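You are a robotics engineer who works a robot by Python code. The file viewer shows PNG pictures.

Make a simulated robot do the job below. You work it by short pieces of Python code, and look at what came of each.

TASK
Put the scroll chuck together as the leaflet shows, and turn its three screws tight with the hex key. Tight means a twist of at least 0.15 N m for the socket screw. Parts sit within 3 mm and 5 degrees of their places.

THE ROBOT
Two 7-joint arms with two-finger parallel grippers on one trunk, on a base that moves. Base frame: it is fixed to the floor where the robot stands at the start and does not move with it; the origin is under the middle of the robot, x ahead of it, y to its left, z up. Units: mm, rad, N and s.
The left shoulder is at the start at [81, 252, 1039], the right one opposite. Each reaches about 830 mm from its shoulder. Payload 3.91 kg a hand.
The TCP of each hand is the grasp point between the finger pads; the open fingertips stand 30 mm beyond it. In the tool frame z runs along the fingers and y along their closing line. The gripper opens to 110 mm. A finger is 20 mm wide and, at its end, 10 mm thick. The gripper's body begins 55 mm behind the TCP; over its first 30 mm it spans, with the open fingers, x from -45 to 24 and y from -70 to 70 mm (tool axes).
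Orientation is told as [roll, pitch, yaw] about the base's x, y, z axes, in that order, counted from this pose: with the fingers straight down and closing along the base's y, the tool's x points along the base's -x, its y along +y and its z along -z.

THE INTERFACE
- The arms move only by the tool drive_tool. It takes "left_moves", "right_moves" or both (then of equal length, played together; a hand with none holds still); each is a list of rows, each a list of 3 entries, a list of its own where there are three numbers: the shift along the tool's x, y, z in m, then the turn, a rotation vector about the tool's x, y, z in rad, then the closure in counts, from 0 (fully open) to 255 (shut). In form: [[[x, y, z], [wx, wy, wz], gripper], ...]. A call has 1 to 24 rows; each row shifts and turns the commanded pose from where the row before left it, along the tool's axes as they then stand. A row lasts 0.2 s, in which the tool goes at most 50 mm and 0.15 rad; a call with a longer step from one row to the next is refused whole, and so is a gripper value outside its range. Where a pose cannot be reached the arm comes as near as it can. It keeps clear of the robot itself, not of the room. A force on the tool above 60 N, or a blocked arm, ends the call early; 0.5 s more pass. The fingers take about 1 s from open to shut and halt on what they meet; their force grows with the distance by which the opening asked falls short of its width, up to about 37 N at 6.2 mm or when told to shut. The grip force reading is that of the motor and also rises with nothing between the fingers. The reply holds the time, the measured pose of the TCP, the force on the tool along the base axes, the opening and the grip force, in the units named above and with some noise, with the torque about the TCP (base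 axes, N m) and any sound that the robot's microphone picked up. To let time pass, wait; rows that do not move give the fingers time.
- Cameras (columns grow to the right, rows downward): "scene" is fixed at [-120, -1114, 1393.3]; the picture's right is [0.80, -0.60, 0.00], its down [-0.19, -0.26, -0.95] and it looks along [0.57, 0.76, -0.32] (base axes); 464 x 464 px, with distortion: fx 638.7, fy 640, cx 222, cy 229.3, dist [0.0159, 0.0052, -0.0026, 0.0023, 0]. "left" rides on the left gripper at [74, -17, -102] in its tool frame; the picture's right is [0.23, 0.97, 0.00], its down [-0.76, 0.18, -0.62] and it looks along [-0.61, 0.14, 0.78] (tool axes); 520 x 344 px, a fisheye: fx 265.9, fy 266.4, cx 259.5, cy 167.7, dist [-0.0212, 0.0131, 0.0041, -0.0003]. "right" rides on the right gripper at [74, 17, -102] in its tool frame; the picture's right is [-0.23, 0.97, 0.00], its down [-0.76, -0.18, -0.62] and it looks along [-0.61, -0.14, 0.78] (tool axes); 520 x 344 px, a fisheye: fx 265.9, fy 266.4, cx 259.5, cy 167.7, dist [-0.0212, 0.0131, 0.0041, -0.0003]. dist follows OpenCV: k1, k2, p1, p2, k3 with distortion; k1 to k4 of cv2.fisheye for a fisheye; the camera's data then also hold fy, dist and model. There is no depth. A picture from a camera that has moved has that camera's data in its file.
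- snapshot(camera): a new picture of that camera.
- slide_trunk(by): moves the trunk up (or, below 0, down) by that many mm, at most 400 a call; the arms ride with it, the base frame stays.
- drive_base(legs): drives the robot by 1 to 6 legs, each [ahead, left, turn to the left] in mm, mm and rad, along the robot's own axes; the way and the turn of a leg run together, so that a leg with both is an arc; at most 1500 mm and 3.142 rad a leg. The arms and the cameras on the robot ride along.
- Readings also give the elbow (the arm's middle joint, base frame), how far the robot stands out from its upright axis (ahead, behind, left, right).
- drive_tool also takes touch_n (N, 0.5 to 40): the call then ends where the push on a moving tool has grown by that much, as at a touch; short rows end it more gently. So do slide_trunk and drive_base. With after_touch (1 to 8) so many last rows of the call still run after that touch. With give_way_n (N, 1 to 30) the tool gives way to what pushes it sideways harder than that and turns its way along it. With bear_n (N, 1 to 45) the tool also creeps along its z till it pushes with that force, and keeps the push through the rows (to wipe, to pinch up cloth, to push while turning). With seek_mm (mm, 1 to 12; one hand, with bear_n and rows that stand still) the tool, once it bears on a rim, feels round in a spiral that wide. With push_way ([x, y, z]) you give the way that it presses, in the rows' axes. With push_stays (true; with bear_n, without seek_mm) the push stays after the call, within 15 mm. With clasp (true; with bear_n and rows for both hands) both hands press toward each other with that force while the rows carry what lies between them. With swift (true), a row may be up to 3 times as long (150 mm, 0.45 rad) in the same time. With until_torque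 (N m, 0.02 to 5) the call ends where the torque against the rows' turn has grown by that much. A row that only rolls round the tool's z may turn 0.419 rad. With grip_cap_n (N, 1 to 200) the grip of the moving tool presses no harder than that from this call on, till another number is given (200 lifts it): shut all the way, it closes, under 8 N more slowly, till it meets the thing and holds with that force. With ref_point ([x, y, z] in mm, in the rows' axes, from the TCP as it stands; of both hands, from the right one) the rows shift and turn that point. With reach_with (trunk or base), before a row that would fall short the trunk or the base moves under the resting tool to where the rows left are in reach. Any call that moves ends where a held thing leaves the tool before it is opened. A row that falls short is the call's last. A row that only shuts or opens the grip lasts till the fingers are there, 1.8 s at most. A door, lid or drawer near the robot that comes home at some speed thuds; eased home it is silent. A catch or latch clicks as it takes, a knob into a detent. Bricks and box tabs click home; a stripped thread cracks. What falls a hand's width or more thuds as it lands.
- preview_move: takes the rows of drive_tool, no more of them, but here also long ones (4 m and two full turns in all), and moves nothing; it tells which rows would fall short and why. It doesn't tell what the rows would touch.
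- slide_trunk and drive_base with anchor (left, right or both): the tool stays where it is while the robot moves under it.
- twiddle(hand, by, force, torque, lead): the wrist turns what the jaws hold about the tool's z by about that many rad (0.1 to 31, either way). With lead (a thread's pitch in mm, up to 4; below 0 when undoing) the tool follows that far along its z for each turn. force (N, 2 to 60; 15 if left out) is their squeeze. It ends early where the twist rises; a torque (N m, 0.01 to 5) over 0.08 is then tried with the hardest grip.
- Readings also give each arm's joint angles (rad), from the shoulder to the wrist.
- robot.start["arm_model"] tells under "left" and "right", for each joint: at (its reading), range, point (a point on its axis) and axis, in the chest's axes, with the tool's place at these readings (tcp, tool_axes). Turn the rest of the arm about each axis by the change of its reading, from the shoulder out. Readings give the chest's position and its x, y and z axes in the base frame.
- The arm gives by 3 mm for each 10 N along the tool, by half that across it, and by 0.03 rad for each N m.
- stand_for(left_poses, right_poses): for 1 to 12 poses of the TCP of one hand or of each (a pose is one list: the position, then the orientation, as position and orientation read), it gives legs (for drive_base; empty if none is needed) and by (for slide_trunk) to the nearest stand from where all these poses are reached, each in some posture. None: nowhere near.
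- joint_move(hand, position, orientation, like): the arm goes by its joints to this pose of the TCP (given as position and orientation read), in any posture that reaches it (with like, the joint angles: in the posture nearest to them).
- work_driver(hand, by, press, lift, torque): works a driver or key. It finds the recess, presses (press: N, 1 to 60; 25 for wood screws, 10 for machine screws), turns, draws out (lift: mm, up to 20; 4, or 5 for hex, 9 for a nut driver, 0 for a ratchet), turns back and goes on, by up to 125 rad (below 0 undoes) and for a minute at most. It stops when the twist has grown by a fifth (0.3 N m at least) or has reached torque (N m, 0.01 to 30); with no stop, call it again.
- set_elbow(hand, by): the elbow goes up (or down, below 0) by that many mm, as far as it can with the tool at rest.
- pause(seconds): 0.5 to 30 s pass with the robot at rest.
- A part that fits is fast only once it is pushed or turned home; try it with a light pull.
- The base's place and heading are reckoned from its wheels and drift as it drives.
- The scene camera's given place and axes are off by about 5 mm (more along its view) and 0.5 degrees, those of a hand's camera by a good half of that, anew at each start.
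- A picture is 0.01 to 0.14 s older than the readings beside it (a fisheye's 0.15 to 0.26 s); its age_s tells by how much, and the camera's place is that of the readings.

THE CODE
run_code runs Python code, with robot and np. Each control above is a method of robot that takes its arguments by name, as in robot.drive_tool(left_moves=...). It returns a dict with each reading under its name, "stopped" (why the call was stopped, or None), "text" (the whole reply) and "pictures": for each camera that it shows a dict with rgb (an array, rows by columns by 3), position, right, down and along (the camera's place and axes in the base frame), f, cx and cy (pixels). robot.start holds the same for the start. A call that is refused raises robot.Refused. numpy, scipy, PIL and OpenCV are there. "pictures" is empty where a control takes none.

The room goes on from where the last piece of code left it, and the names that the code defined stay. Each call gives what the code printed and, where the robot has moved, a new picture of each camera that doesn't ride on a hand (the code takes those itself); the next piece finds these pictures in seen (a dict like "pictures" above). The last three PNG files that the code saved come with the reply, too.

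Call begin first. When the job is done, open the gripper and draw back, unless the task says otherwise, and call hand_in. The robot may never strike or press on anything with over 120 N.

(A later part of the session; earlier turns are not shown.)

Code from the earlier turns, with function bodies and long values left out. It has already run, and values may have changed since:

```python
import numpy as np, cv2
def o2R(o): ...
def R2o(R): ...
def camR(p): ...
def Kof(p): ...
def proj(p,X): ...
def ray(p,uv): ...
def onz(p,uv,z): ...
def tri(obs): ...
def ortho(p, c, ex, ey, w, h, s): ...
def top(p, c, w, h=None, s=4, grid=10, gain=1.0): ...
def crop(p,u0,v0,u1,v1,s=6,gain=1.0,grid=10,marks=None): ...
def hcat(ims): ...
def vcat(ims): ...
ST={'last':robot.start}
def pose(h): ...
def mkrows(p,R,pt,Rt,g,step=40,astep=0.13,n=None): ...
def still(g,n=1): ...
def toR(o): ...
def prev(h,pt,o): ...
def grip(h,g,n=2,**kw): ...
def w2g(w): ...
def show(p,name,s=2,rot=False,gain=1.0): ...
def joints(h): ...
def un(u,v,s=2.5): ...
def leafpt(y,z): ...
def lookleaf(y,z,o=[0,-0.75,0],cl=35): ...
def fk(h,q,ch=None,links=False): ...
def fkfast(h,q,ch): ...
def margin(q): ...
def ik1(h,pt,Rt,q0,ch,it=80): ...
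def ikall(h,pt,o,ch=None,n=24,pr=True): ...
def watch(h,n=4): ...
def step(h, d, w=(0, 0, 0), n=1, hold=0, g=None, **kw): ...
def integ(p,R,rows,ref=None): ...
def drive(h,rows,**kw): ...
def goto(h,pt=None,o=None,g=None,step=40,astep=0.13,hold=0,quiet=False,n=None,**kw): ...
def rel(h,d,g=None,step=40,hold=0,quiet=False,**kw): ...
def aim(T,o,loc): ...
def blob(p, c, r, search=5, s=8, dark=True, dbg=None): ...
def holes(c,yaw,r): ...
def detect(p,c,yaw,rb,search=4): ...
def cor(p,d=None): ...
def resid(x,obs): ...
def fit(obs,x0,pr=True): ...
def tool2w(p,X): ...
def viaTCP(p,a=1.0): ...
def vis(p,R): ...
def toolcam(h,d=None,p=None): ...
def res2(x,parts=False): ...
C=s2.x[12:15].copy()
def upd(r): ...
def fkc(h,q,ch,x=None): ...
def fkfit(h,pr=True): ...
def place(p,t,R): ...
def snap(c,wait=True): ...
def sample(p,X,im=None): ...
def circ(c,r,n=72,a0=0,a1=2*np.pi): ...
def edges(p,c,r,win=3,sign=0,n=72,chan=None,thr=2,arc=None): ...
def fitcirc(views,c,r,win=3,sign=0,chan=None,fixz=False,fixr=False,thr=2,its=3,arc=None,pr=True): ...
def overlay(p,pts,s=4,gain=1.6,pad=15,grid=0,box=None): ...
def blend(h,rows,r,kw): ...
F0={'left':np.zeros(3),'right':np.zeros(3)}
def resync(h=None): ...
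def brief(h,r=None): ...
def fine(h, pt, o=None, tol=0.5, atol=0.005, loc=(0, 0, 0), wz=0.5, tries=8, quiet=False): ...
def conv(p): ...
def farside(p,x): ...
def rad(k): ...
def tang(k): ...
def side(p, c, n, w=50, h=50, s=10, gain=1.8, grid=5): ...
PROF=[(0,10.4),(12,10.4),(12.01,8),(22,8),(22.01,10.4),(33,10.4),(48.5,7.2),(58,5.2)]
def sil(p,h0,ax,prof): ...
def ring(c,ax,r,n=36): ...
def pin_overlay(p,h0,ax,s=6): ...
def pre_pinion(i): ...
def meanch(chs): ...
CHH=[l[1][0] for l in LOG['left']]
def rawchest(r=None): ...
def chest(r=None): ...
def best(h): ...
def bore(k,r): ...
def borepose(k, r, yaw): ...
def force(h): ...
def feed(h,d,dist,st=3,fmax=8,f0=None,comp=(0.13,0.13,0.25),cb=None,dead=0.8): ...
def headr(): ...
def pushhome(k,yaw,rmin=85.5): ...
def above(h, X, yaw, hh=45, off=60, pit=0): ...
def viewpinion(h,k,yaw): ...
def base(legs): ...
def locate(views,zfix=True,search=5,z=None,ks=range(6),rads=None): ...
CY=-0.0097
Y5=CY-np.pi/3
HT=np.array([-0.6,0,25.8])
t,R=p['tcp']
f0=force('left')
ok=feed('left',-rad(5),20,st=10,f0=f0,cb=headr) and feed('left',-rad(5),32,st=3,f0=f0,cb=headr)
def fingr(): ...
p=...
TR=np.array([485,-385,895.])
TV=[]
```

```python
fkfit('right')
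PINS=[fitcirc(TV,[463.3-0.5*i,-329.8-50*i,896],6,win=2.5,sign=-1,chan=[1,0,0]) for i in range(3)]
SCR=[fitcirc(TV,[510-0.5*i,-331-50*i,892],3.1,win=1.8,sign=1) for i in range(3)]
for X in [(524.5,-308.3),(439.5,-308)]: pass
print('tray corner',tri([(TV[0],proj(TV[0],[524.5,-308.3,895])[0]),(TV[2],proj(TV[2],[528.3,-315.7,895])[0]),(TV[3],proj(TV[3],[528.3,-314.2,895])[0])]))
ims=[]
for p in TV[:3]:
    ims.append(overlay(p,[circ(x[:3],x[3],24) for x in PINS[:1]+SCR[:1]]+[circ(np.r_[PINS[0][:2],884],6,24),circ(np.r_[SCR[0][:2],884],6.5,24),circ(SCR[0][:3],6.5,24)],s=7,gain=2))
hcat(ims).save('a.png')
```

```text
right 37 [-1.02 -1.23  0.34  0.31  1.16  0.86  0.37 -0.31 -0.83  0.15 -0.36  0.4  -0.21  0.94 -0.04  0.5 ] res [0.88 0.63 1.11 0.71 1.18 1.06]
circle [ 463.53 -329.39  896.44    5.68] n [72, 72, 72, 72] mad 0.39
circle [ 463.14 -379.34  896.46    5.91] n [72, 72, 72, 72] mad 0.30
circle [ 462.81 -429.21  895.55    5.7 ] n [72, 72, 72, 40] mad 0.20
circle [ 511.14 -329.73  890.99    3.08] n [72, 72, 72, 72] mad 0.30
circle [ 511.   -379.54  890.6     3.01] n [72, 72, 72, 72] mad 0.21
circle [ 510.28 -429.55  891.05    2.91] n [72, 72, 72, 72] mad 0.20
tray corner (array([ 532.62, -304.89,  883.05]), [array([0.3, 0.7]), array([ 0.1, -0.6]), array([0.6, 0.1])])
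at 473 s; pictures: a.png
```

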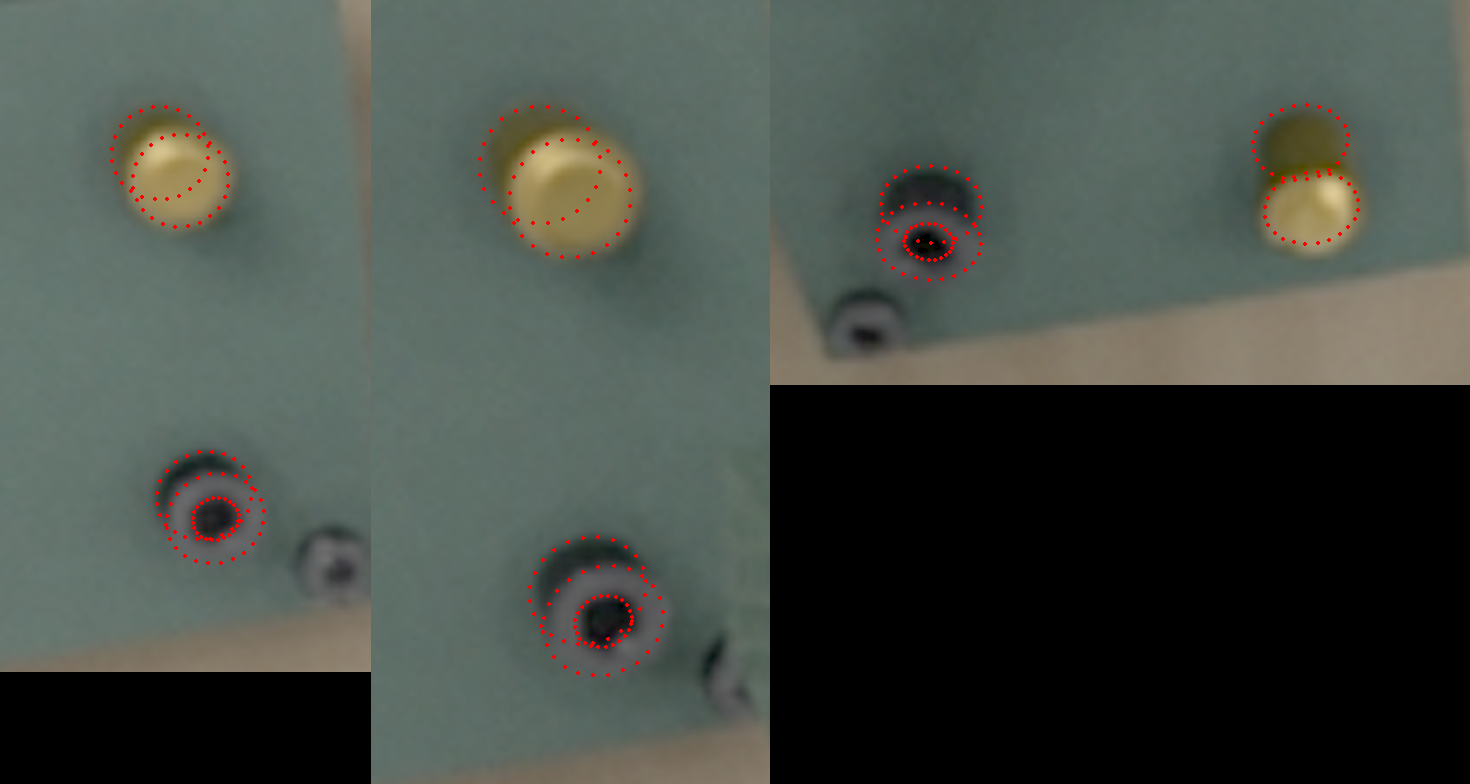

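```python
def trunk(by):
    r=upd(robot.slide_trunk(by=by)); print(r['trunk travel left (down, up)'],r['stopped']); CHH.clear(); CHH.append(rawchest()[0]); upd(robot.pause(seconds=1.0)); resync()
goto('right',[500,-380,1000],[0,0,0],quiet=True)
trunk(50)
vs=[]
for yaw,loc in ((0,(-25,0,80)),(0.8,(-25,0,80)),(1.6,(-25,0,80)),(-0.8,(-25,0,80))):
    o=[0,0,yaw]; goto('right',aim(C,o,loc),o,quiet=True); vs.append(snap('right')); locate(vs[-1:])
x=locate(vs,zfix=False); joints('right')
prev('right',holes(C,CY,70)[1]+[0,0,35],[0,0,0])
```

```text
[-498.0, 17.0] None
located [ 587.93 -130.4   947.56] yaw -0.0104 n [6] rms 0.06
located [ 586.89 -129.88  947.55] yaw -0.0099 n [5] rms 0.13
located [ 587.34 -129.8   947.56] yaw -0.0087 n [5] rms 0.12
located [ 587.84 -130.3   947.56] yaw -0.0088 n [6] rms 0.06
located [ 587.45 -130.11  947.85] yaw -0.0099 n [6, 5, 5, 6] rms 0.38
right [1.532, 0.236, -1.37, 1.686, 1.356, -1.742, 2.204] elbow [491.1, -407.2, 1177.4] trunk [-498.0, 17.0]
every row is in reach
at 490 s; pictures: scene
```

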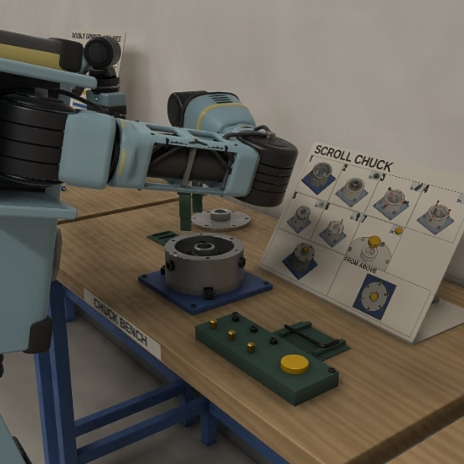

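```python
C[:2]=[587.5,-130.1]; CY=-0.0097; HK=holes(C,CY,70)
def pre_small(X,ztip,rr,w=26,h='right',yaw=0):
    o=[0,0,yaw]; T=np.r_[X[:2],ztip+30.3]
    p0=best(h)[0]
    goto(h,np.r_[T[:2],max(p0[2],T[2]+40)],o,g=w2g(w),quiet=True)
    fine(h,T+[0,0,20],o,quiet=True); p1=snap(h)
    goto(h,T,o,step=5,touch_n=4,quiet=True); fine(h,T,o); brief(h); p2=snap(h)
    hcat([overlay(p,[circ(X[:3],rr,24),circ(np.r_[X[:2],883.5],rr,24)],s=8,gain=2,pad=28) for p in (p1,p2)]).save('a.png')
    return p1,p2
PINS=[np.r_[x[:2],897.] for x in PINS]
p1,p2=pre_small(PINS[0],886,6)
for p in (p1,p2): fitcirc([p],PINS[0],6,win=2.5,sign=-1,chan=[1,0,0],fixz=True)
```

```text
fine 0 err [-0.17  0.26 -0.71] ang [-2.71 -3.96  1.71]
right t 499.1 pos [ 463.7 -329.6  917. ] ori [ 0.003  0.004 -0.002] F [0.0, -0.3, -0.1] T [0.02, -0.05, 0.01] w 25.5 gf 0.0 stop None
circle [ 463.27 -328.7   897.      5.79] n [72] mad 0.20
circle [ 463.51 -330.15  897.      5.39] n [72] mad 0.19
at 500 s; pictures: scene, a.png
```

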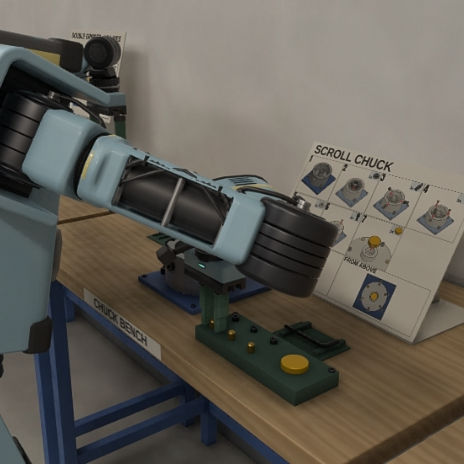

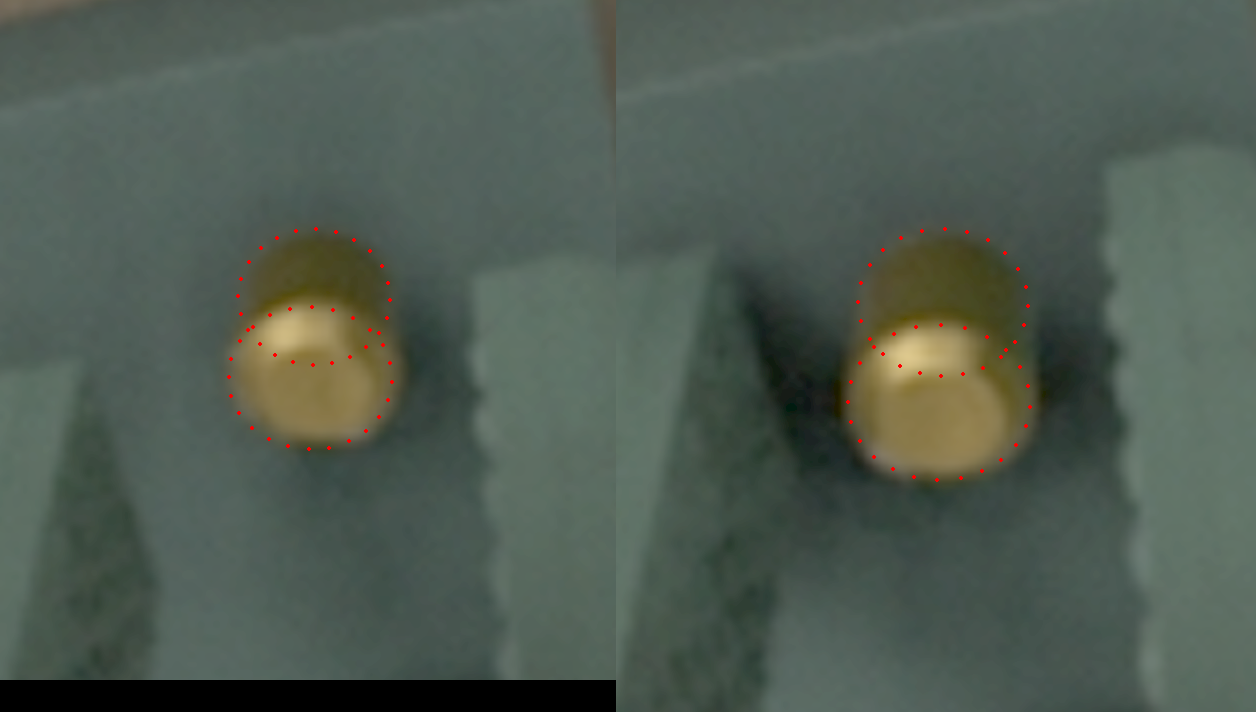

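```python
grip('right',255,n=2); G=snap('right'); t,R=G['tcp']; print('tray level in tool',R.T@(np.r_[PINS[0][:2],883.5]-t))
feed('right',[0,0,1],24,st=6,fmax=8,f0=np.zeros(3))
rel('right',[0,0,60],step=30,quiet=True)
G2=snap('right'); joints('right')
hcat([crop(p,225,80,285,160,s=10,gain=2,marks=proj(p,tool2w(p,[[0,0,z] for z in (20,33,40,45,50)]))) for p in (G,G2)]).save('a.png')
```

```text
right t 500.6 pos [ 463.5 -329.7  916.8] ori [0.003 0.004 0.003] F [-0.16, 0.25, 0.02] T [0.01, -0.01, -0.02] w 10.6 gf 37.2 stop None
tray level in tool [-0.18  0.16 33.38]
  6.0 [ 463.4 -328.6  922.1] F [-0.4  0.3 -0.2] ax 0.2 [-0.02, -0.03, -0.02] 
  12.0 [ 463.9 -328.5  928.6] F [-0.  -0.1 -0.1] ax 0.1 [-0.01, 0.0, -0.01] 
  18.0 [ 464.2 -328.3  934.1] F [-0.1 -0.2 -0.2] ax 0.2 [-0.01, 0.0, -0.04] 
  24.0 [ 464.2 -328.1  939.3] F [-0.2 -0.   0. ] ax -0.0 [0.03, -0.01, 0.01] 
right [1.408, 0.998, -1.368, 2.363, 1.363, -1.634, 1.33] elbow [363.7, -619.3, 1177.4] trunk [-498.0, 17.0]
at 505 s; pictures: scene, a.png
```

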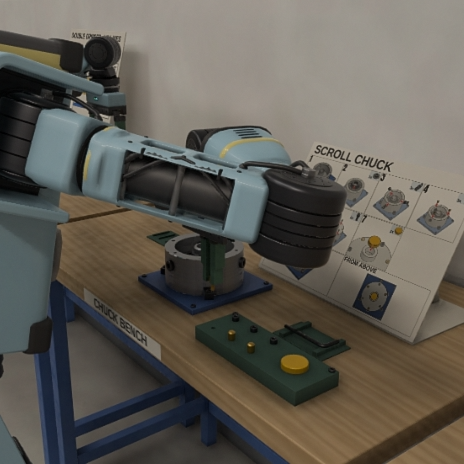

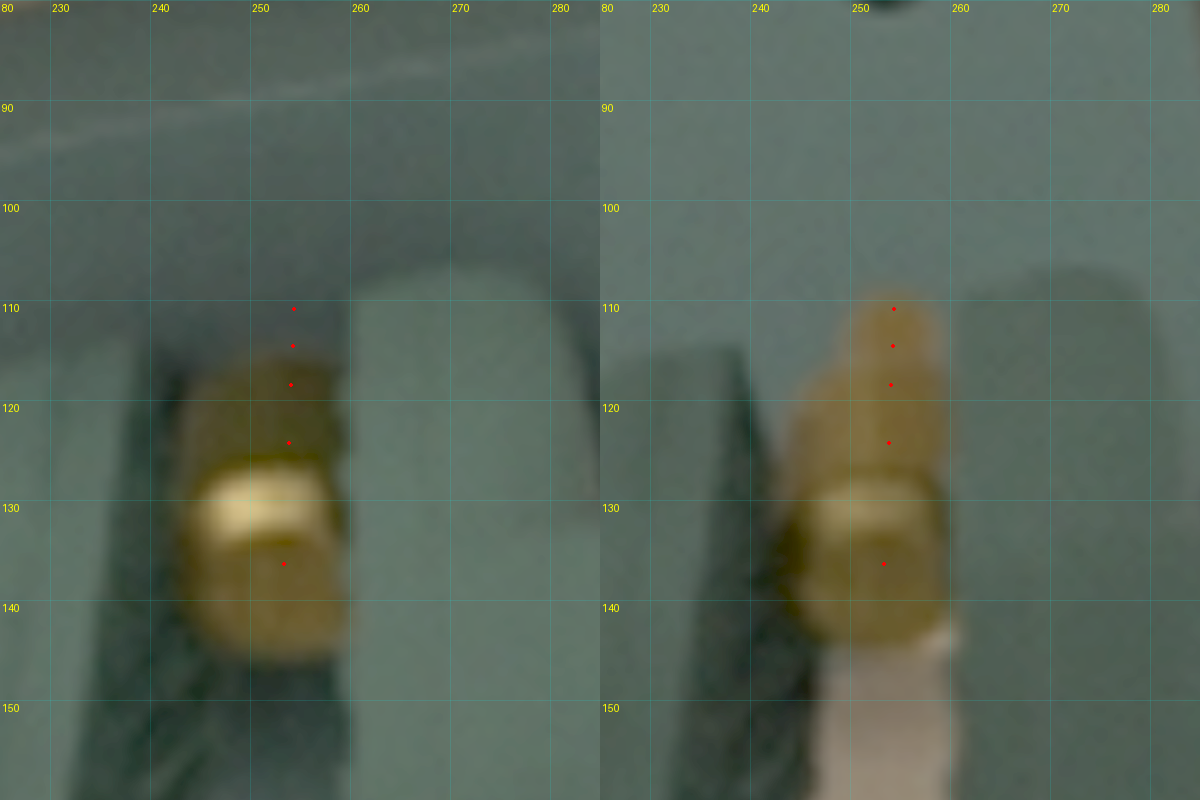

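```python
TIP=np.array([0,0.1,47.5])
def hover(k,tip,rh,dz=12,h='right',yaw=0,zs=None):
    X=holes(C,CY,70)[k].copy(); 
    if zs is not None: X[2]=zs
    o=[0,0,yaw]
    p0=best(h)[0]
    if np.linalg.norm((p0-X)[:2])>15: goto(h,np.r_[X[:2],max(p0[2],X[2]+tip[2]+30)],o,quiet=True)
    fine(h,X+[0,0,dz],o,loc=tip,quiet=True,atol=0.004); p=snap(h); t,R=p['tcp']
    Y,sc=blob(p,X,rh,3); print('hole seen',Y,'score %.2f'%sc,'model',X,'tip',t+R@tip)
    print([(kk,(onz(p,uv,C[2])-holes(C,CY,70)[kk])[:2].round(1)) for kk,uv,s in detect(p,C,CY,70,3)])
    crop(p,225,80,285,160,s=10,gain=2,marks=proj(p,np.vstack([circ(Y,rh,16),t+R@tip]))).save('a.png')
    return p,Y
p,Y=hover(1,TIP,3.1)
```

```text
hole seen [622.64 -69.1  947.56] score 0.79 model [623.09 -69.82 947.56] tip [622.02 -67.96 958.99]
[(0, array([-0.4,  0.7])), (4, array([0. , 0.9])), (5, array([-0.2,  0.9]))]
at 513 s; pictures: scene, a.png
```

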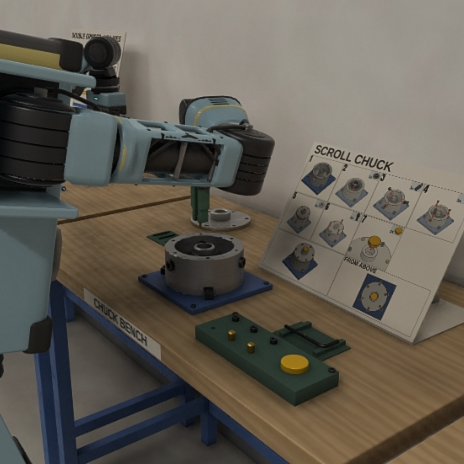

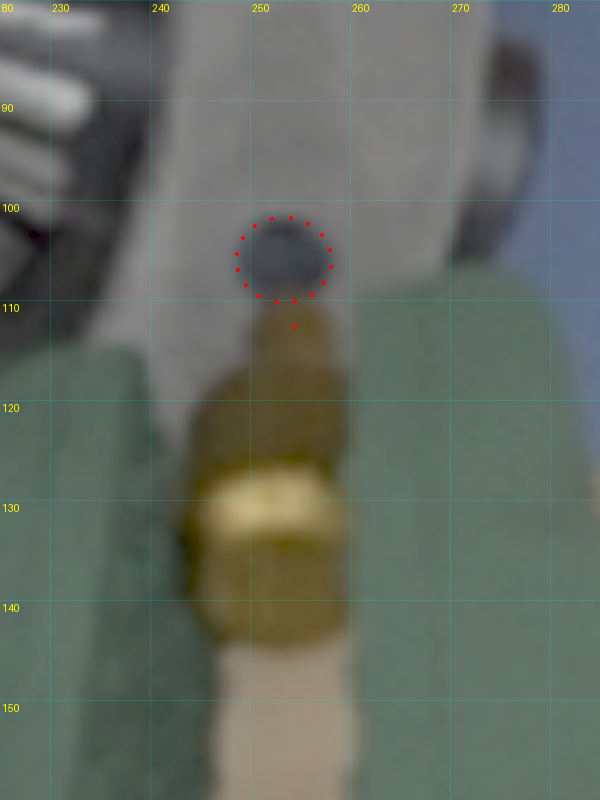

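```python
def fkpt(h,loc,ch=None):
    p,R=fkc(h,ST['last'][h+'_joint angles'],ch or chest()); return p+R@np.array(loc,float)
def descend(h,tip,p,Y,depth,fmax=3,st=1.5,first=3,dbg=True):
    # p: picture just taken, Y: hole as seen in it. Goes to 'depth' below Y, keeping over it by the joint readings
    t,R=p['tcp']; c0=p['ch'][0]; ch=lambda:(c0,rawchest()[1])
    off=(t+R@tip)-fkpt(h,tip,ch()); cur=lambda:fkpt(h,tip,ch())+off
    f0=np.zeros(3)+F0[h]
    e=Y-cur(); step(h,[e[0]*0.8,e[1]*0.8,e[2]+first],n=2,hold=1)
    for i in range(60):
        e=Y-cur(); F=force(h)-f0
        if dbg: print('   dz %.1f'%-e[2],'exy',e[:2].round(1),'F',F.round(1))
        if F[2]>fmax: return -e[2]
        if e[2]>=depth: return -e[2]
        inn=e[2]>2.0
        if inn: l=np.clip(np.sign(F[:2])*np.maximum(np.abs(F[:2])-0.8,0)*0.13,-0.7,0.7); dz=-min(st,depth-e[2]+0.3)
        else:
            l=0.6*e[:2]; dz=-1.0 if (np.linalg.norm(e[:2])<0.55 or -e[2]>2.5) else 0
            if np.linalg.norm(e[:2])<0.3: l=l*0
        r=step(h,[l[0],l[1],dz],hold=2)
        if r['stopped']: print(r['stopped']); return -e[2]
    return -e[2]
dz=descend('right',TIP,p,Y,15,fmax=4); brief('right')
```

```text
dz 3.4 exy [-0.2  1.2] F [ 0.  -1.1 -0.4]
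   dz 1.9 exy [-0.1  1.2] F [-0.1  0.8 -0.5]
   dz 1.9 exy [-0.1  1.2] F [ 0.1 -0.  -0.4]
   dz 2.4 exy [-1.5  0.9] F [ 0.   0.2 -0.2]
   dz 2.1 exy [ 0.1 -0.7] F [ 0.4  0.3 -0.2]
   dz 2.2 exy [ 0.1 -0.7] F [-0.2 -0.3 -0. ]
   dz 2.0 exy [-0.7  0.5] F [-0.2 -0.3 -0.5]
   dz 2.2 exy [-0.3 -0.3] F [-0.2 -0.  -0.4]
   dz 1.5 exy [0.8 0. ] F [-0.2 -0.2 -0.4]
   dz 1.5 exy [0.8 0. ] F [0.1 0.4 0.3]
   dz 1.3 exy [-0.2 -0.4] F [-0.3 -0.  -0.3]
   dz 0.1 exy [-0.7 -0.6] F [ 0.2  0.  -0.1]
   dz -0.6 exy [0.4 0.6] F [-0.3 -0.1 -0.2]
   dz -0.6 exy [0.4 0.6] F [-0.2  0.2 -0.2]
   dz 0.8 exy [-0.1 -0.8] F [ 0.   0.3 -0.3]
   dz 0.5 exy [-1.4  0.7] F [ 0.4 -0.2 -0.5]
   dz -0.8 exy [-0.  -0.1] F [-0.1 -0.   0.2]
   dz -1.7 exy [ 0.2 -0.5] F [ 0.2 -0.4 -0.2]
   dz -1.5 exy [0.6 0.2] F [-0.3  0.1 -0.3]
   dz -1.7 exy [ 0.2 -0.5] F [-0.4  0.1 -0.4]
   dz -1.7 exy [ 0.2 -0.5] F [ 0.  -0.3 -0.2]
   dz -3.7 exy [-0.5  0.9] F [0.5 0.2 1.3]
   dz -5.8 exy [-0.9  0.9] F [ 2.1 -0.5  0.2]
   dz -7.8 exy [0.1 1. ] F [ 3.9 -0.1  1. ]
   dz -8.2 exy [-0.6  0.6] F [ 2.9 -1.3  0.5]
   dz -9.8 exy [-1.2  0.5] F [ 0.9 -0.6  0.4]
   dz -11.5 exy [-1.1  0.7] F [ 0.3 -0.6  0. ]
   dz -13.2 exy [-1.3  1.2] F [-0.3  0.1 -0.4]
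   dz -15.7 exy [-0.9  1.1] F [-0.1 -0.  -0.2]
right t 533.5 pos [623.4 -69.5 979.6] ori [-0.001  0.001  0.002] F [-0.09, -0.03, -0.17] T [0.01, 0.0, 0.01] w 10.6 gf 37.4 stop None
at 534 s; pictures: scene
```

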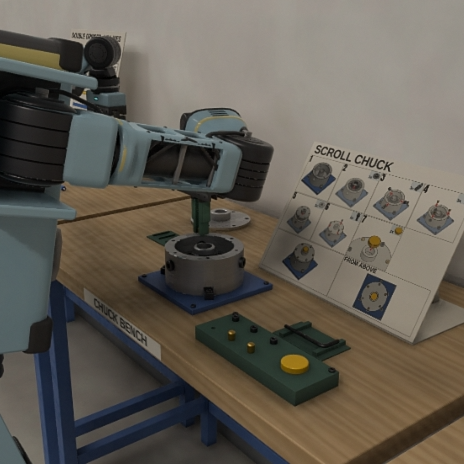

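```python
feed('right',[0,0,-1],3,st=0.7,fmax=3,f0=np.zeros(3))
p=snap('right'); crop(p,215,70,295,160,s=9,gain=2,marks=proj(p,circ(HK[1],6,16))).save('a.png')
```

```text
0.7 [623.3 -69.5 979.6] F [ 0.1 -0.  -0.8] ax -0.8 [0.01, -0.01, -0.01] 
  1.4 [623.4 -69.5 978.8] F [-0.7  0.4  0.9] ax 0.9 [0.02, 0.01, 0.04] 
  2.1 [623.2 -69.2 978.9] F [ 1.  -0.7  2.9] ax 2.9 [0.0, -0.03, 0.02] 
  2.8 [623.4 -69.4 978.9] F [ 1.5 -1.4  5.3] ax 5.3 [-0.01, -0.02, 0.01] 
halt None
at 537 s; pictures: scene, a.png
```

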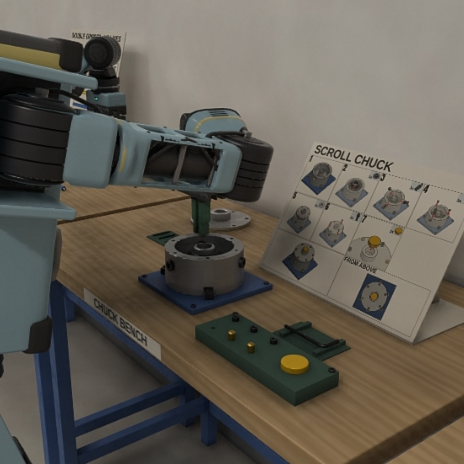

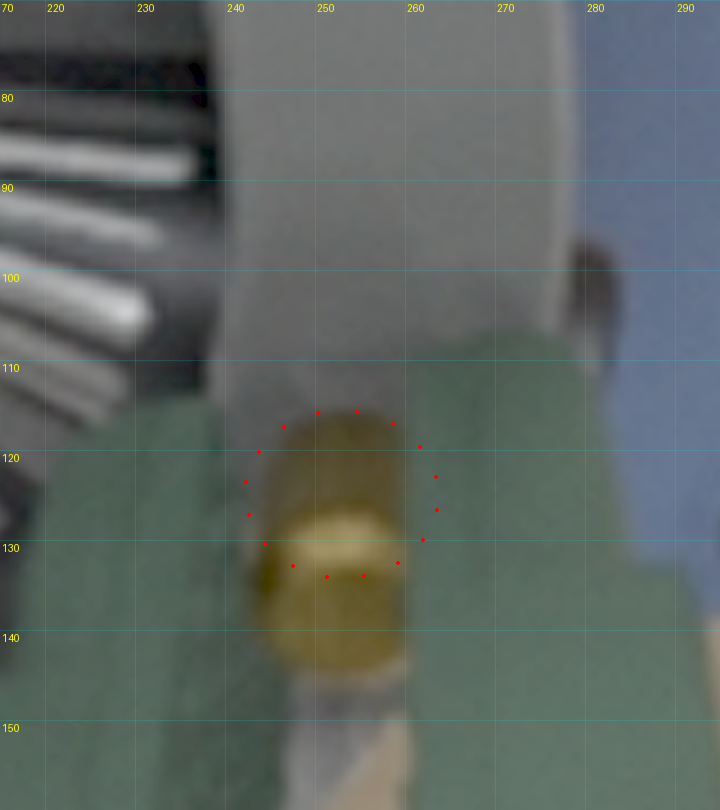

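```python
step('right',(0,0,0.8),hold=1); drive('right',still(w2g(26),2)); resync('right'); rel('right',[0,0,35],step=12,quiet=True)
p=snap('right'); overlay(p,[circ(HK[1],5.5,16),circ(HK[1]+[0,0,14],5.5,16)],s=8,gain=2,pad=28).save('b.png')
rel('right',[0,0,15],quiet=True)
p1,p2=pre_small(PINS[1],886,5.6)
```

```text
fine 5 err [0.47 0.1  0.29] ang [-0.35 -0.02 -3.82]
right t 549.3 pos [ 462.7 -379.4  916. ] ori [0.    0.    0.004] F [0.0, -0.4, 0.5] T [-0.01, 0.02, 0.0] w 25.7 gf 0.0 stop None
at 550 s; pictures: scene, b.png, a.png
```

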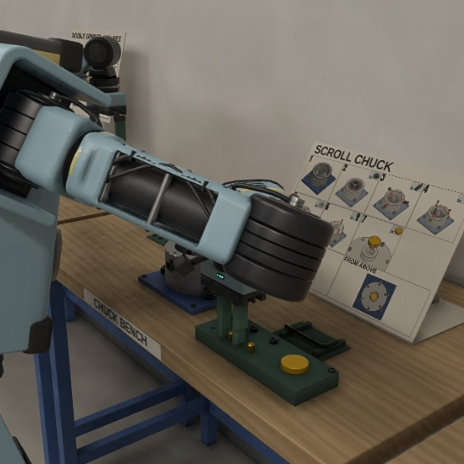

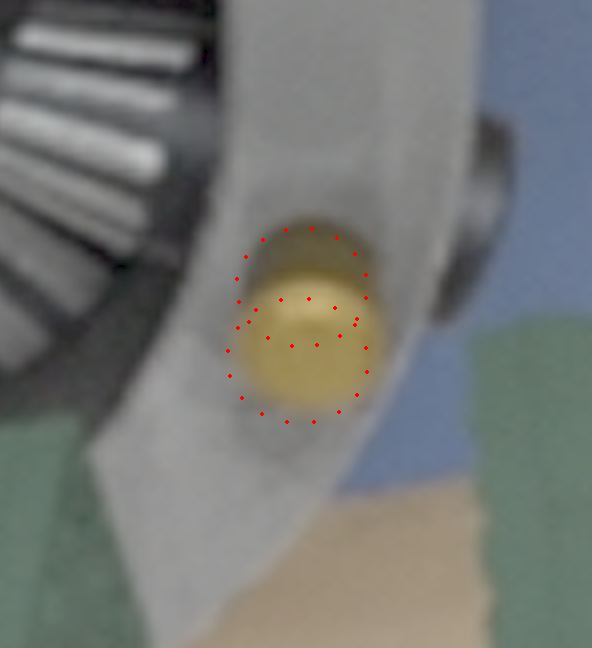

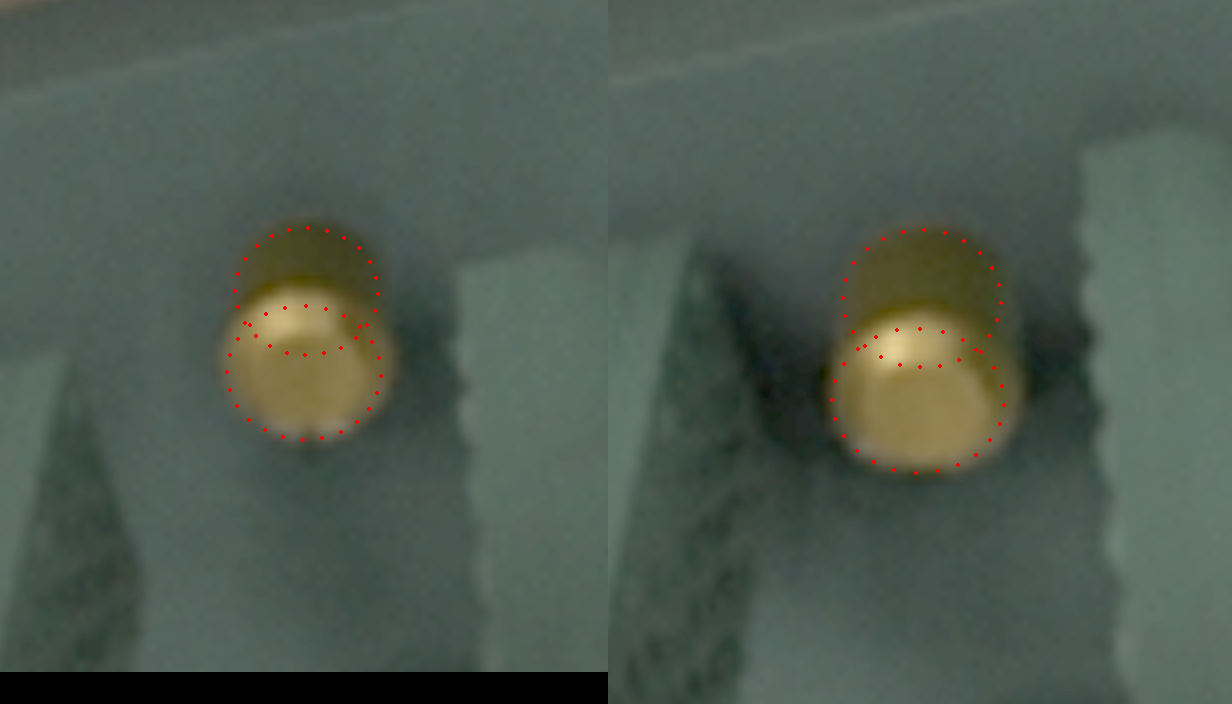

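```python
step('right',(0,0.2,1.3),hold=1); grip('right',255,n=2)
feed('right',[0,0,1],24,st=8,fmax=8,f0=np.zeros(3)); rel('right',[0,0,85],step=30,quiet=True)
TIP=np.array([0,0.1,47.5])
p,Y=hover(3,TIP,3.1)
```

```text
right t 551.2 pos [ 462.  -379.6  916.9] ori [0.    0.001 0.005] F [0.02, -0.12, 0.03] T [-0.01, -0.01, -0.01] w 10.6 gf 37.2 stop None
  8.0 [ 462.7 -379.2  924.9] F [-0.7  0.3  0. ] ax 0.0 [-0.01, -0.02, -0.01] 
  16.0 [ 464.6 -379.   933.5] F [-0.3 -0.2 -0.4] ax 0.4 [0.0, -0.01, -0.03] 
  24.0 [ 463.6 -379.4  942.3] F [-0.1 -0.2 -0.2] ax 0.2 [-0.03, -0.02, -0.02] 
hole seen [ 518.16 -129.17  947.56] score 0.82 model [ 517.5  -129.42  947.56] tip [ 517.57 -129.15  959.63]
[(2, array([0.9, 0.5])), (4, array([0.8, 0.2]))]
at 560 s; pictures: scene, a.png
```

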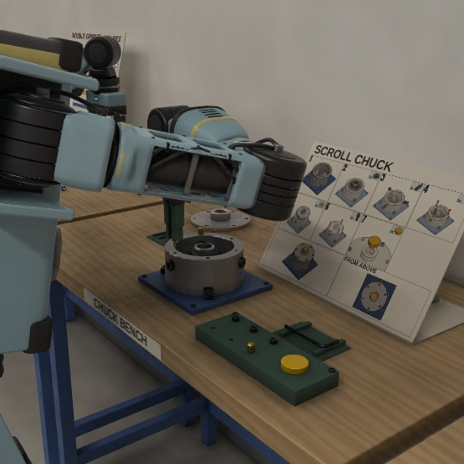

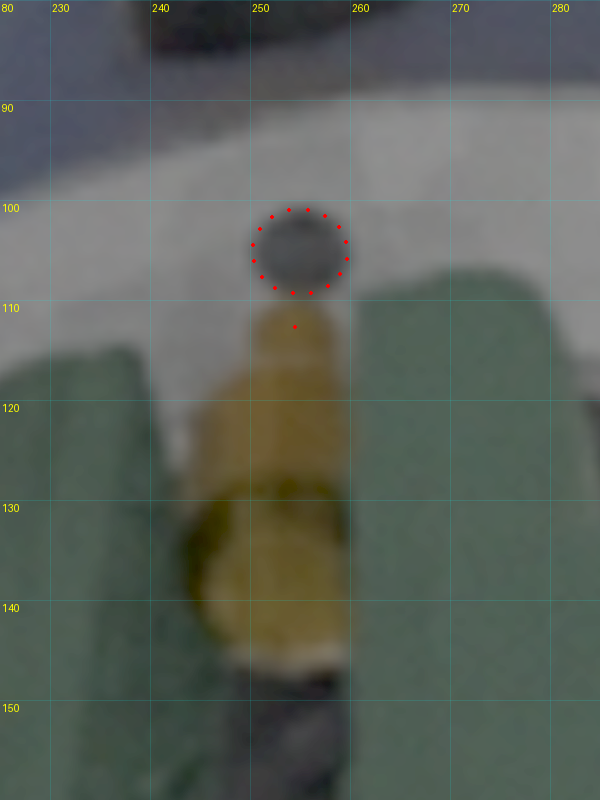

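```python
TIP=np.array([0,0.1,46.5])
dz=descend('right',TIP,p,Y+[0.4,0,0],17,fmax=3.5,st=2); brief('right')
p=snap('right'); crop(p,215,70,295,160,s=9,gain=2,marks=proj(p,circ(HK[3],6,16))).save('a.png')
```

```text
dz 3.0 exy [2.  0.8] F [0.2 0.  0.2]
   dz 1.7 exy [0.9 0.9] F [-0.2  0.1  0. ]
   dz 1.7 exy [ 0.8 -0.1] F [ 0.2  0.  -0.2]
   dz 2.1 exy [-0.7 -0.5] F [0.3 0.2 0. ]
   dz 1.8 exy [-0.1  0.3] F [ 0.1  0.1 -0.1]
   dz 1.1 exy [-0.2 -0. ] F [-0.1  0.2  0.1]
   dz 1.1 exy [-0.3 -1. ] F [ 0.1  0.  -0.5]
   dz -0.3 exy [0.  0.2] F [ 0.1  0.1 -0.1]
   dz -0.5 exy [-1.5  0.7] F [-1.1  0.3  1.2]
   dz -1.5 exy [0.9 0. ] F [-0.1 -0.1 -0.8]
   dz -0.9 exy [0.1 0.2] F [-0.3  0.2 -0.1]
   dz -0.9 exy [0.  0.2] F [-0.6 -0.   2. ]
   dz -2.3 exy [0.3 0.1] F [-0.7 -0.4 -0.1]
   dz -4.3 exy [ 1.  -0.3] F [ 0.2  0.  -0.1]
   dz -6.9 exy [1.4 0.2] F [ 0.  -0.1  0.3]
   dz -8.8 exy [ 1.4 -0.2] F [ 0.4 -0.2  0.1]
   dz -11.3 exy [ 1.4 -0.2] F [-0.2  0.1 -0.3]
   dz -13.1 exy [ 0.7 -0.6] F [ 0.4 -0.1  0.3]
   dz -14.0 exy [-0.1  0.3] F [-0.7  0.1  3.3]
   dz -13.8 exy [ 0.1 -0.5] F [-0.4 -0.7  7.2]
right t 574.3 pos [ 518.2 -129.3  980.1] ori [0.001 0.    0.005] F [-0.4, -0.74, 7.21] T [-0.02, 0.01, 0.0] w 10.6 gf 37.4 stop None
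at 575 s; pictures: scene, a.png
```

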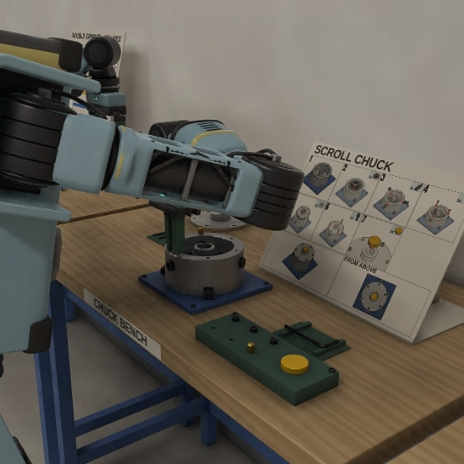

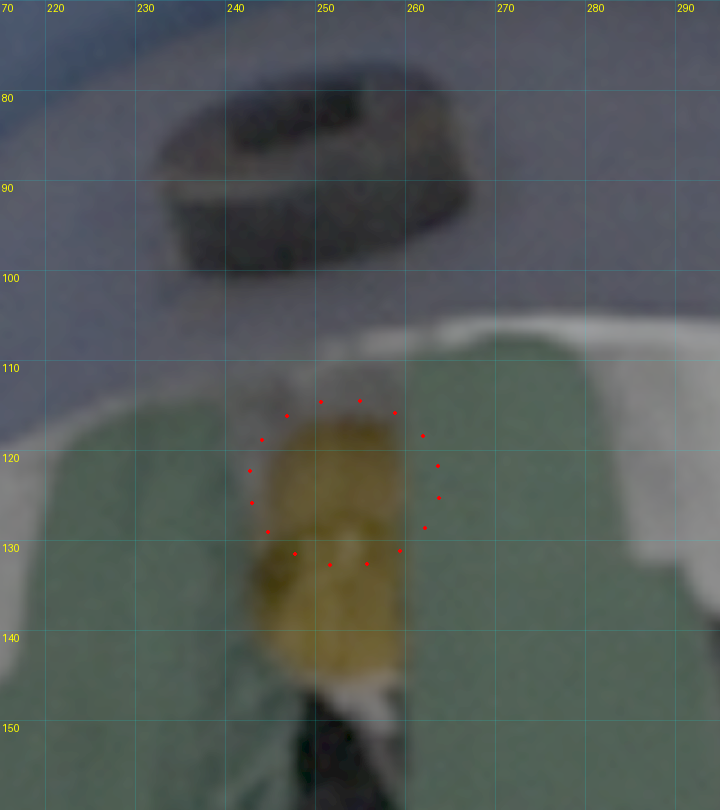

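```python
step('right',(0,0,1.5),hold=1); drive('right',still(w2g(26),2)); resync('right'); rel('right',[0,0,35],step=12,quiet=True)
p=snap('right'); overlay(p,[circ(HK[3],5.5,16),circ(HK[3]+[0,0,14],5.5,16)],s=8,gain=2,pad=28).save('b.png')
rel('right',[0,0,15],quiet=True)
p1,p2=pre_small(PINS[2],887,5.6)
```

```text
fine 1 err [ 0.14  0.1  -0.16] ang [-0.1  -0.67  4.17]
right t 589.0 pos [ 462.7 -429.3  917.5] ori [ 0.     0.001 -0.004] F [-0.5, -0.2, -0.3] T [-0.03, 0.0, -0.02] w 25.0 gf 0.1 stop None
at 590 s; pictures: scene, b.png, a.png
```

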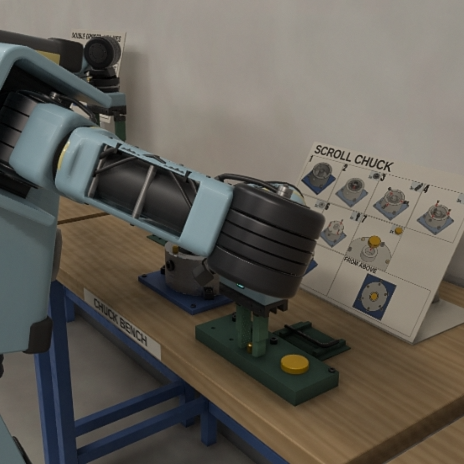

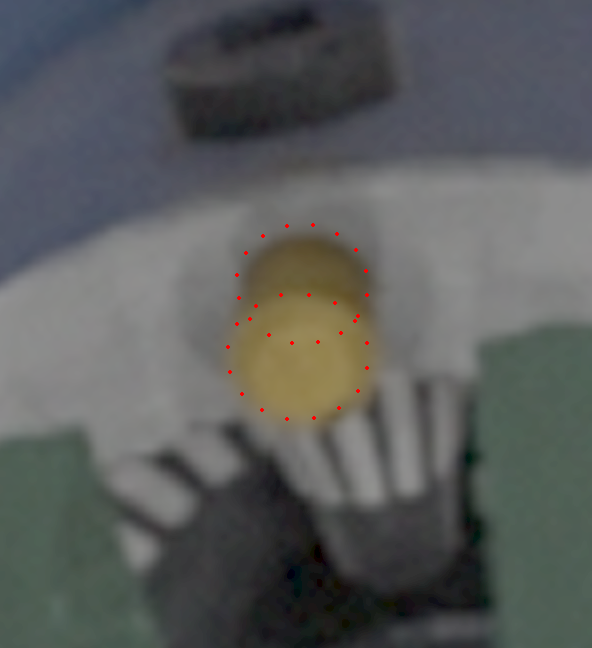

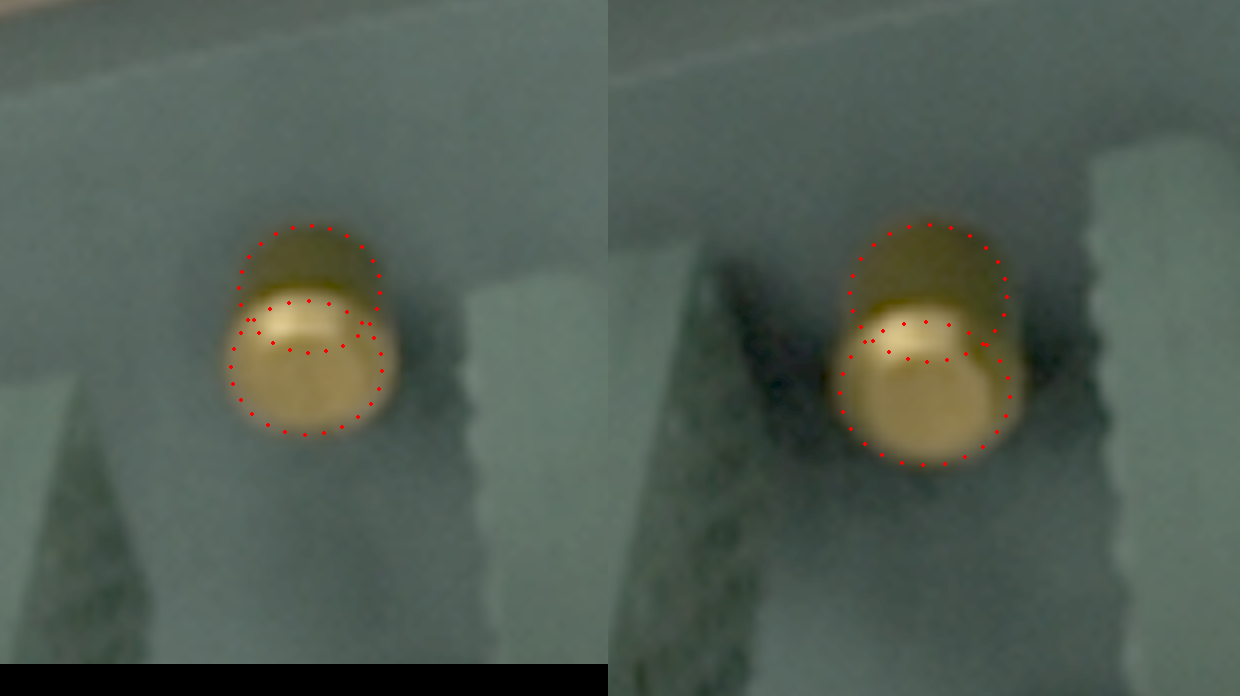

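```python
grip('right',255,n=2)
feed('right',[0,0,1],24,st=8,fmax=8,f0=np.zeros(3)); rel('right',[0,0,85],step=30,quiet=True)
TIP=np.array([0,0.1,47.0])
p,Y=hover(5,TIP,3.1)
```

```text
right t 590.3 pos [ 462.2 -428.9  917.6] ori [0.001 0.001 0.005] F [-0.3, 0.17, 0.18] T [0.0, 0.0, 0.02] w 10.4 gf 37.1 stop None
  8.0 [ 462.3 -430.   925. ] F [ 0.1  0.1 -0.4] ax 0.4 [0.03, 0.04, 0.02] 
  16.0 [ 463.5 -429.9  933.1] F [ 0.1  0.3 -0. ] ax 0.0 [0.02, 0.0, -0.02] 
  24.0 [ 463.2 -429.2  941.5] F [ 0.1 -0.2  0. ] ax -0.1 [0.0, 0.0, 0.02] 
hole seen [ 622.61 -190.69  947.56] score 0.66 model [ 621.91 -191.06  947.56] tip [ 621.27 -190.86  959.07]
[(0, array([0.5, 0.6]))]
at 601 s; pictures: scene, a.png
```

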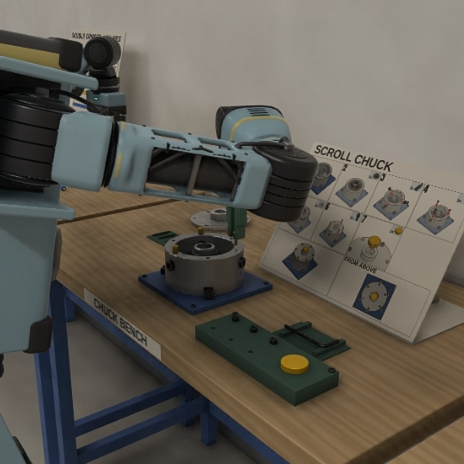

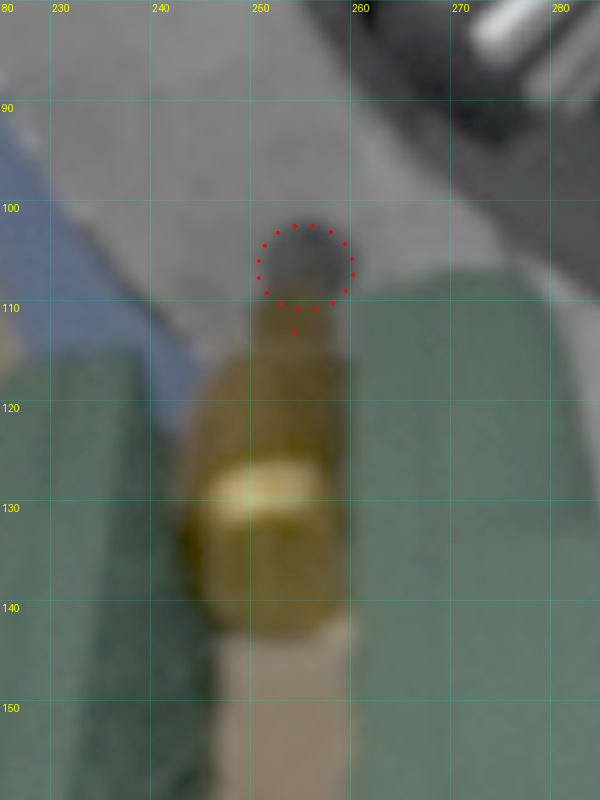

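```python
TIP=np.array([0.5,0.0,47.0])
dz=descend('right',TIP,p,Y+[-0.2,0.1,0],17,fmax=3.0,st=2); brief('right')
p=snap('right'); crop(p,215,70,295,160,s=9,gain=2,marks=proj(p,circ(HK[5],6,16))).save('a.png')
```

```text
dz 4.4 exy [0.  0.9] F [ 0.8  0.3 -0.5]
   dz 3.3 exy [ 0.5 -1.2] F [ 0.1 -0.2 -0.3]
   dz 1.8 exy [-0.9  0.5] F [ 0.1  0.1 -0. ]
   dz 1.9 exy [-0.7  0.3] F [ 0.2 -0.4 -0.1]
   dz 2.1 exy [-0.2 -0.6] F [ 0.  -0.4 -0.4]
   dz 2.0 exy [-0.1 -0.6] F [ 0.3 -0.2  0.2]
   dz 2.4 exy [-0.   0.6] F [ 0.5  0.  -0.1]
   dz 2.2 exy [ 0.2 -0.2] F [-0.   0.3  0.2]
   dz 1.1 exy [-0.2  0.1] F [ 0.3  0.2 -0.1]
   dz 0.0 exy [ 0.3 -0. ] F [-0.2  0.   0.2]
   dz -1.1 exy [-0.6  0.3] F [ 0.2 -0.1 -0.2]
   dz -0.7 exy [ 0.3 -0.5] F [ 0.4 -0.  -0.1]
   dz -0.9 exy [-0.2 -0.1] F [ 0.1  0.2 -0. ]
   dz -3.4 exy [ 0.5 -0.2] F [ 0.8  0.1 -0.2]
   dz -3.6 exy [ 0.5 -0.6] F [1.8 1.  0.5]
   dz -7.8 exy [0.4 0.2] F [ 0.9  1.  -0.4]
   dz -9.9 exy [0.4 0.4] F [ 0.3  0.  -0.2]
   dz -11.9 exy [-0.2  0.4] F [-0.5  0.6 -0.4]
   dz -14.1 exy [-0.   1.1] F [-0.   0.2 -0.3]
   dz -13.9 exy [-0.3  0.6] F [-0.2 -0.7  2.2]
   dz -14.0 exy [-0.6  0.6] F [ 1.7 -0.4  6.6]
right t 616.0 pos [ 623.4 -191.6  980.3] ori [ 0.001 -0.003  0.003] F [1.66, -0.37, 6.63] T [-0.02, -0.04, 0.03] w 10.4 gf 36.5 stop None
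at 617 s; pictures: scene, a.png
```

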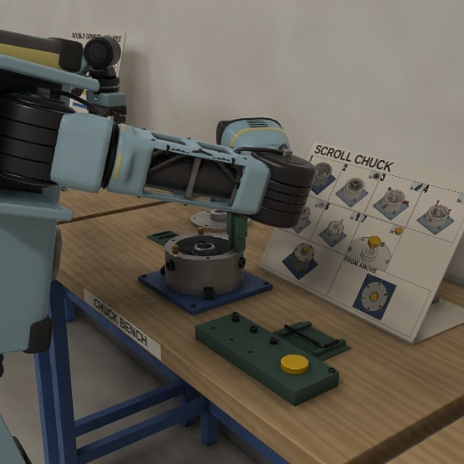

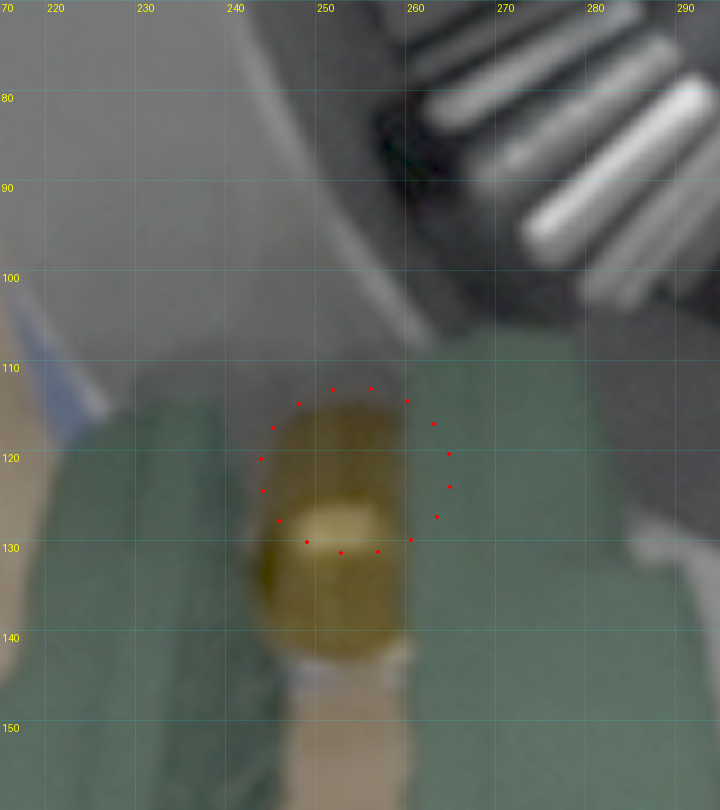

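```python
step('right',(0,0,1.5),hold=1); drive('right',still(w2g(26),2)); resync('right'); rel('right',[0,0,40],step=12,quiet=True); drive('right',still(0,1))
goto('right',aim(C,[0,0,0],(-40,0,85)),[0,0,0],quiet=True); p=snap('right')
overlay(p,[circ(HK[k]+[0,0,z],5.5,12) for k in (1,3,5) for z in(0,14)],s=4.5,gain=1.6,pad=40).save('b.png')
KC=np.array([590,-425,872.]); KV=[]
goto('right',[560,-330,1030],[0,0,0],quiet=True)
for yaw,loc in [(0,(-20,0,80)),(0,(30,0,70)),(1.57,(-20,0,80)),(-1.57,(-20,0,80))]:
    o=[0,0,yaw]; goto('right',aim(KC,o,loc),o,quiet=True); KV.append(snap('right'))
vcat([hcat([top(p,KC,150,100,s=6,gain=1.8) for p in KV[:2]]),hcat([top(p,KC,150,100,s=6,gain=1.8) for p in KV[2:]])]).save('a.png'); joints('right')
```

```text
right [1.279, 0.962, -1.248, 1.845, 1.281, -1.566, 2.409] elbow [363.8, -612.7, 1152.4] trunk [-498.0, 17.0]
at 637 s; pictures: scene, b.png, a.png
```

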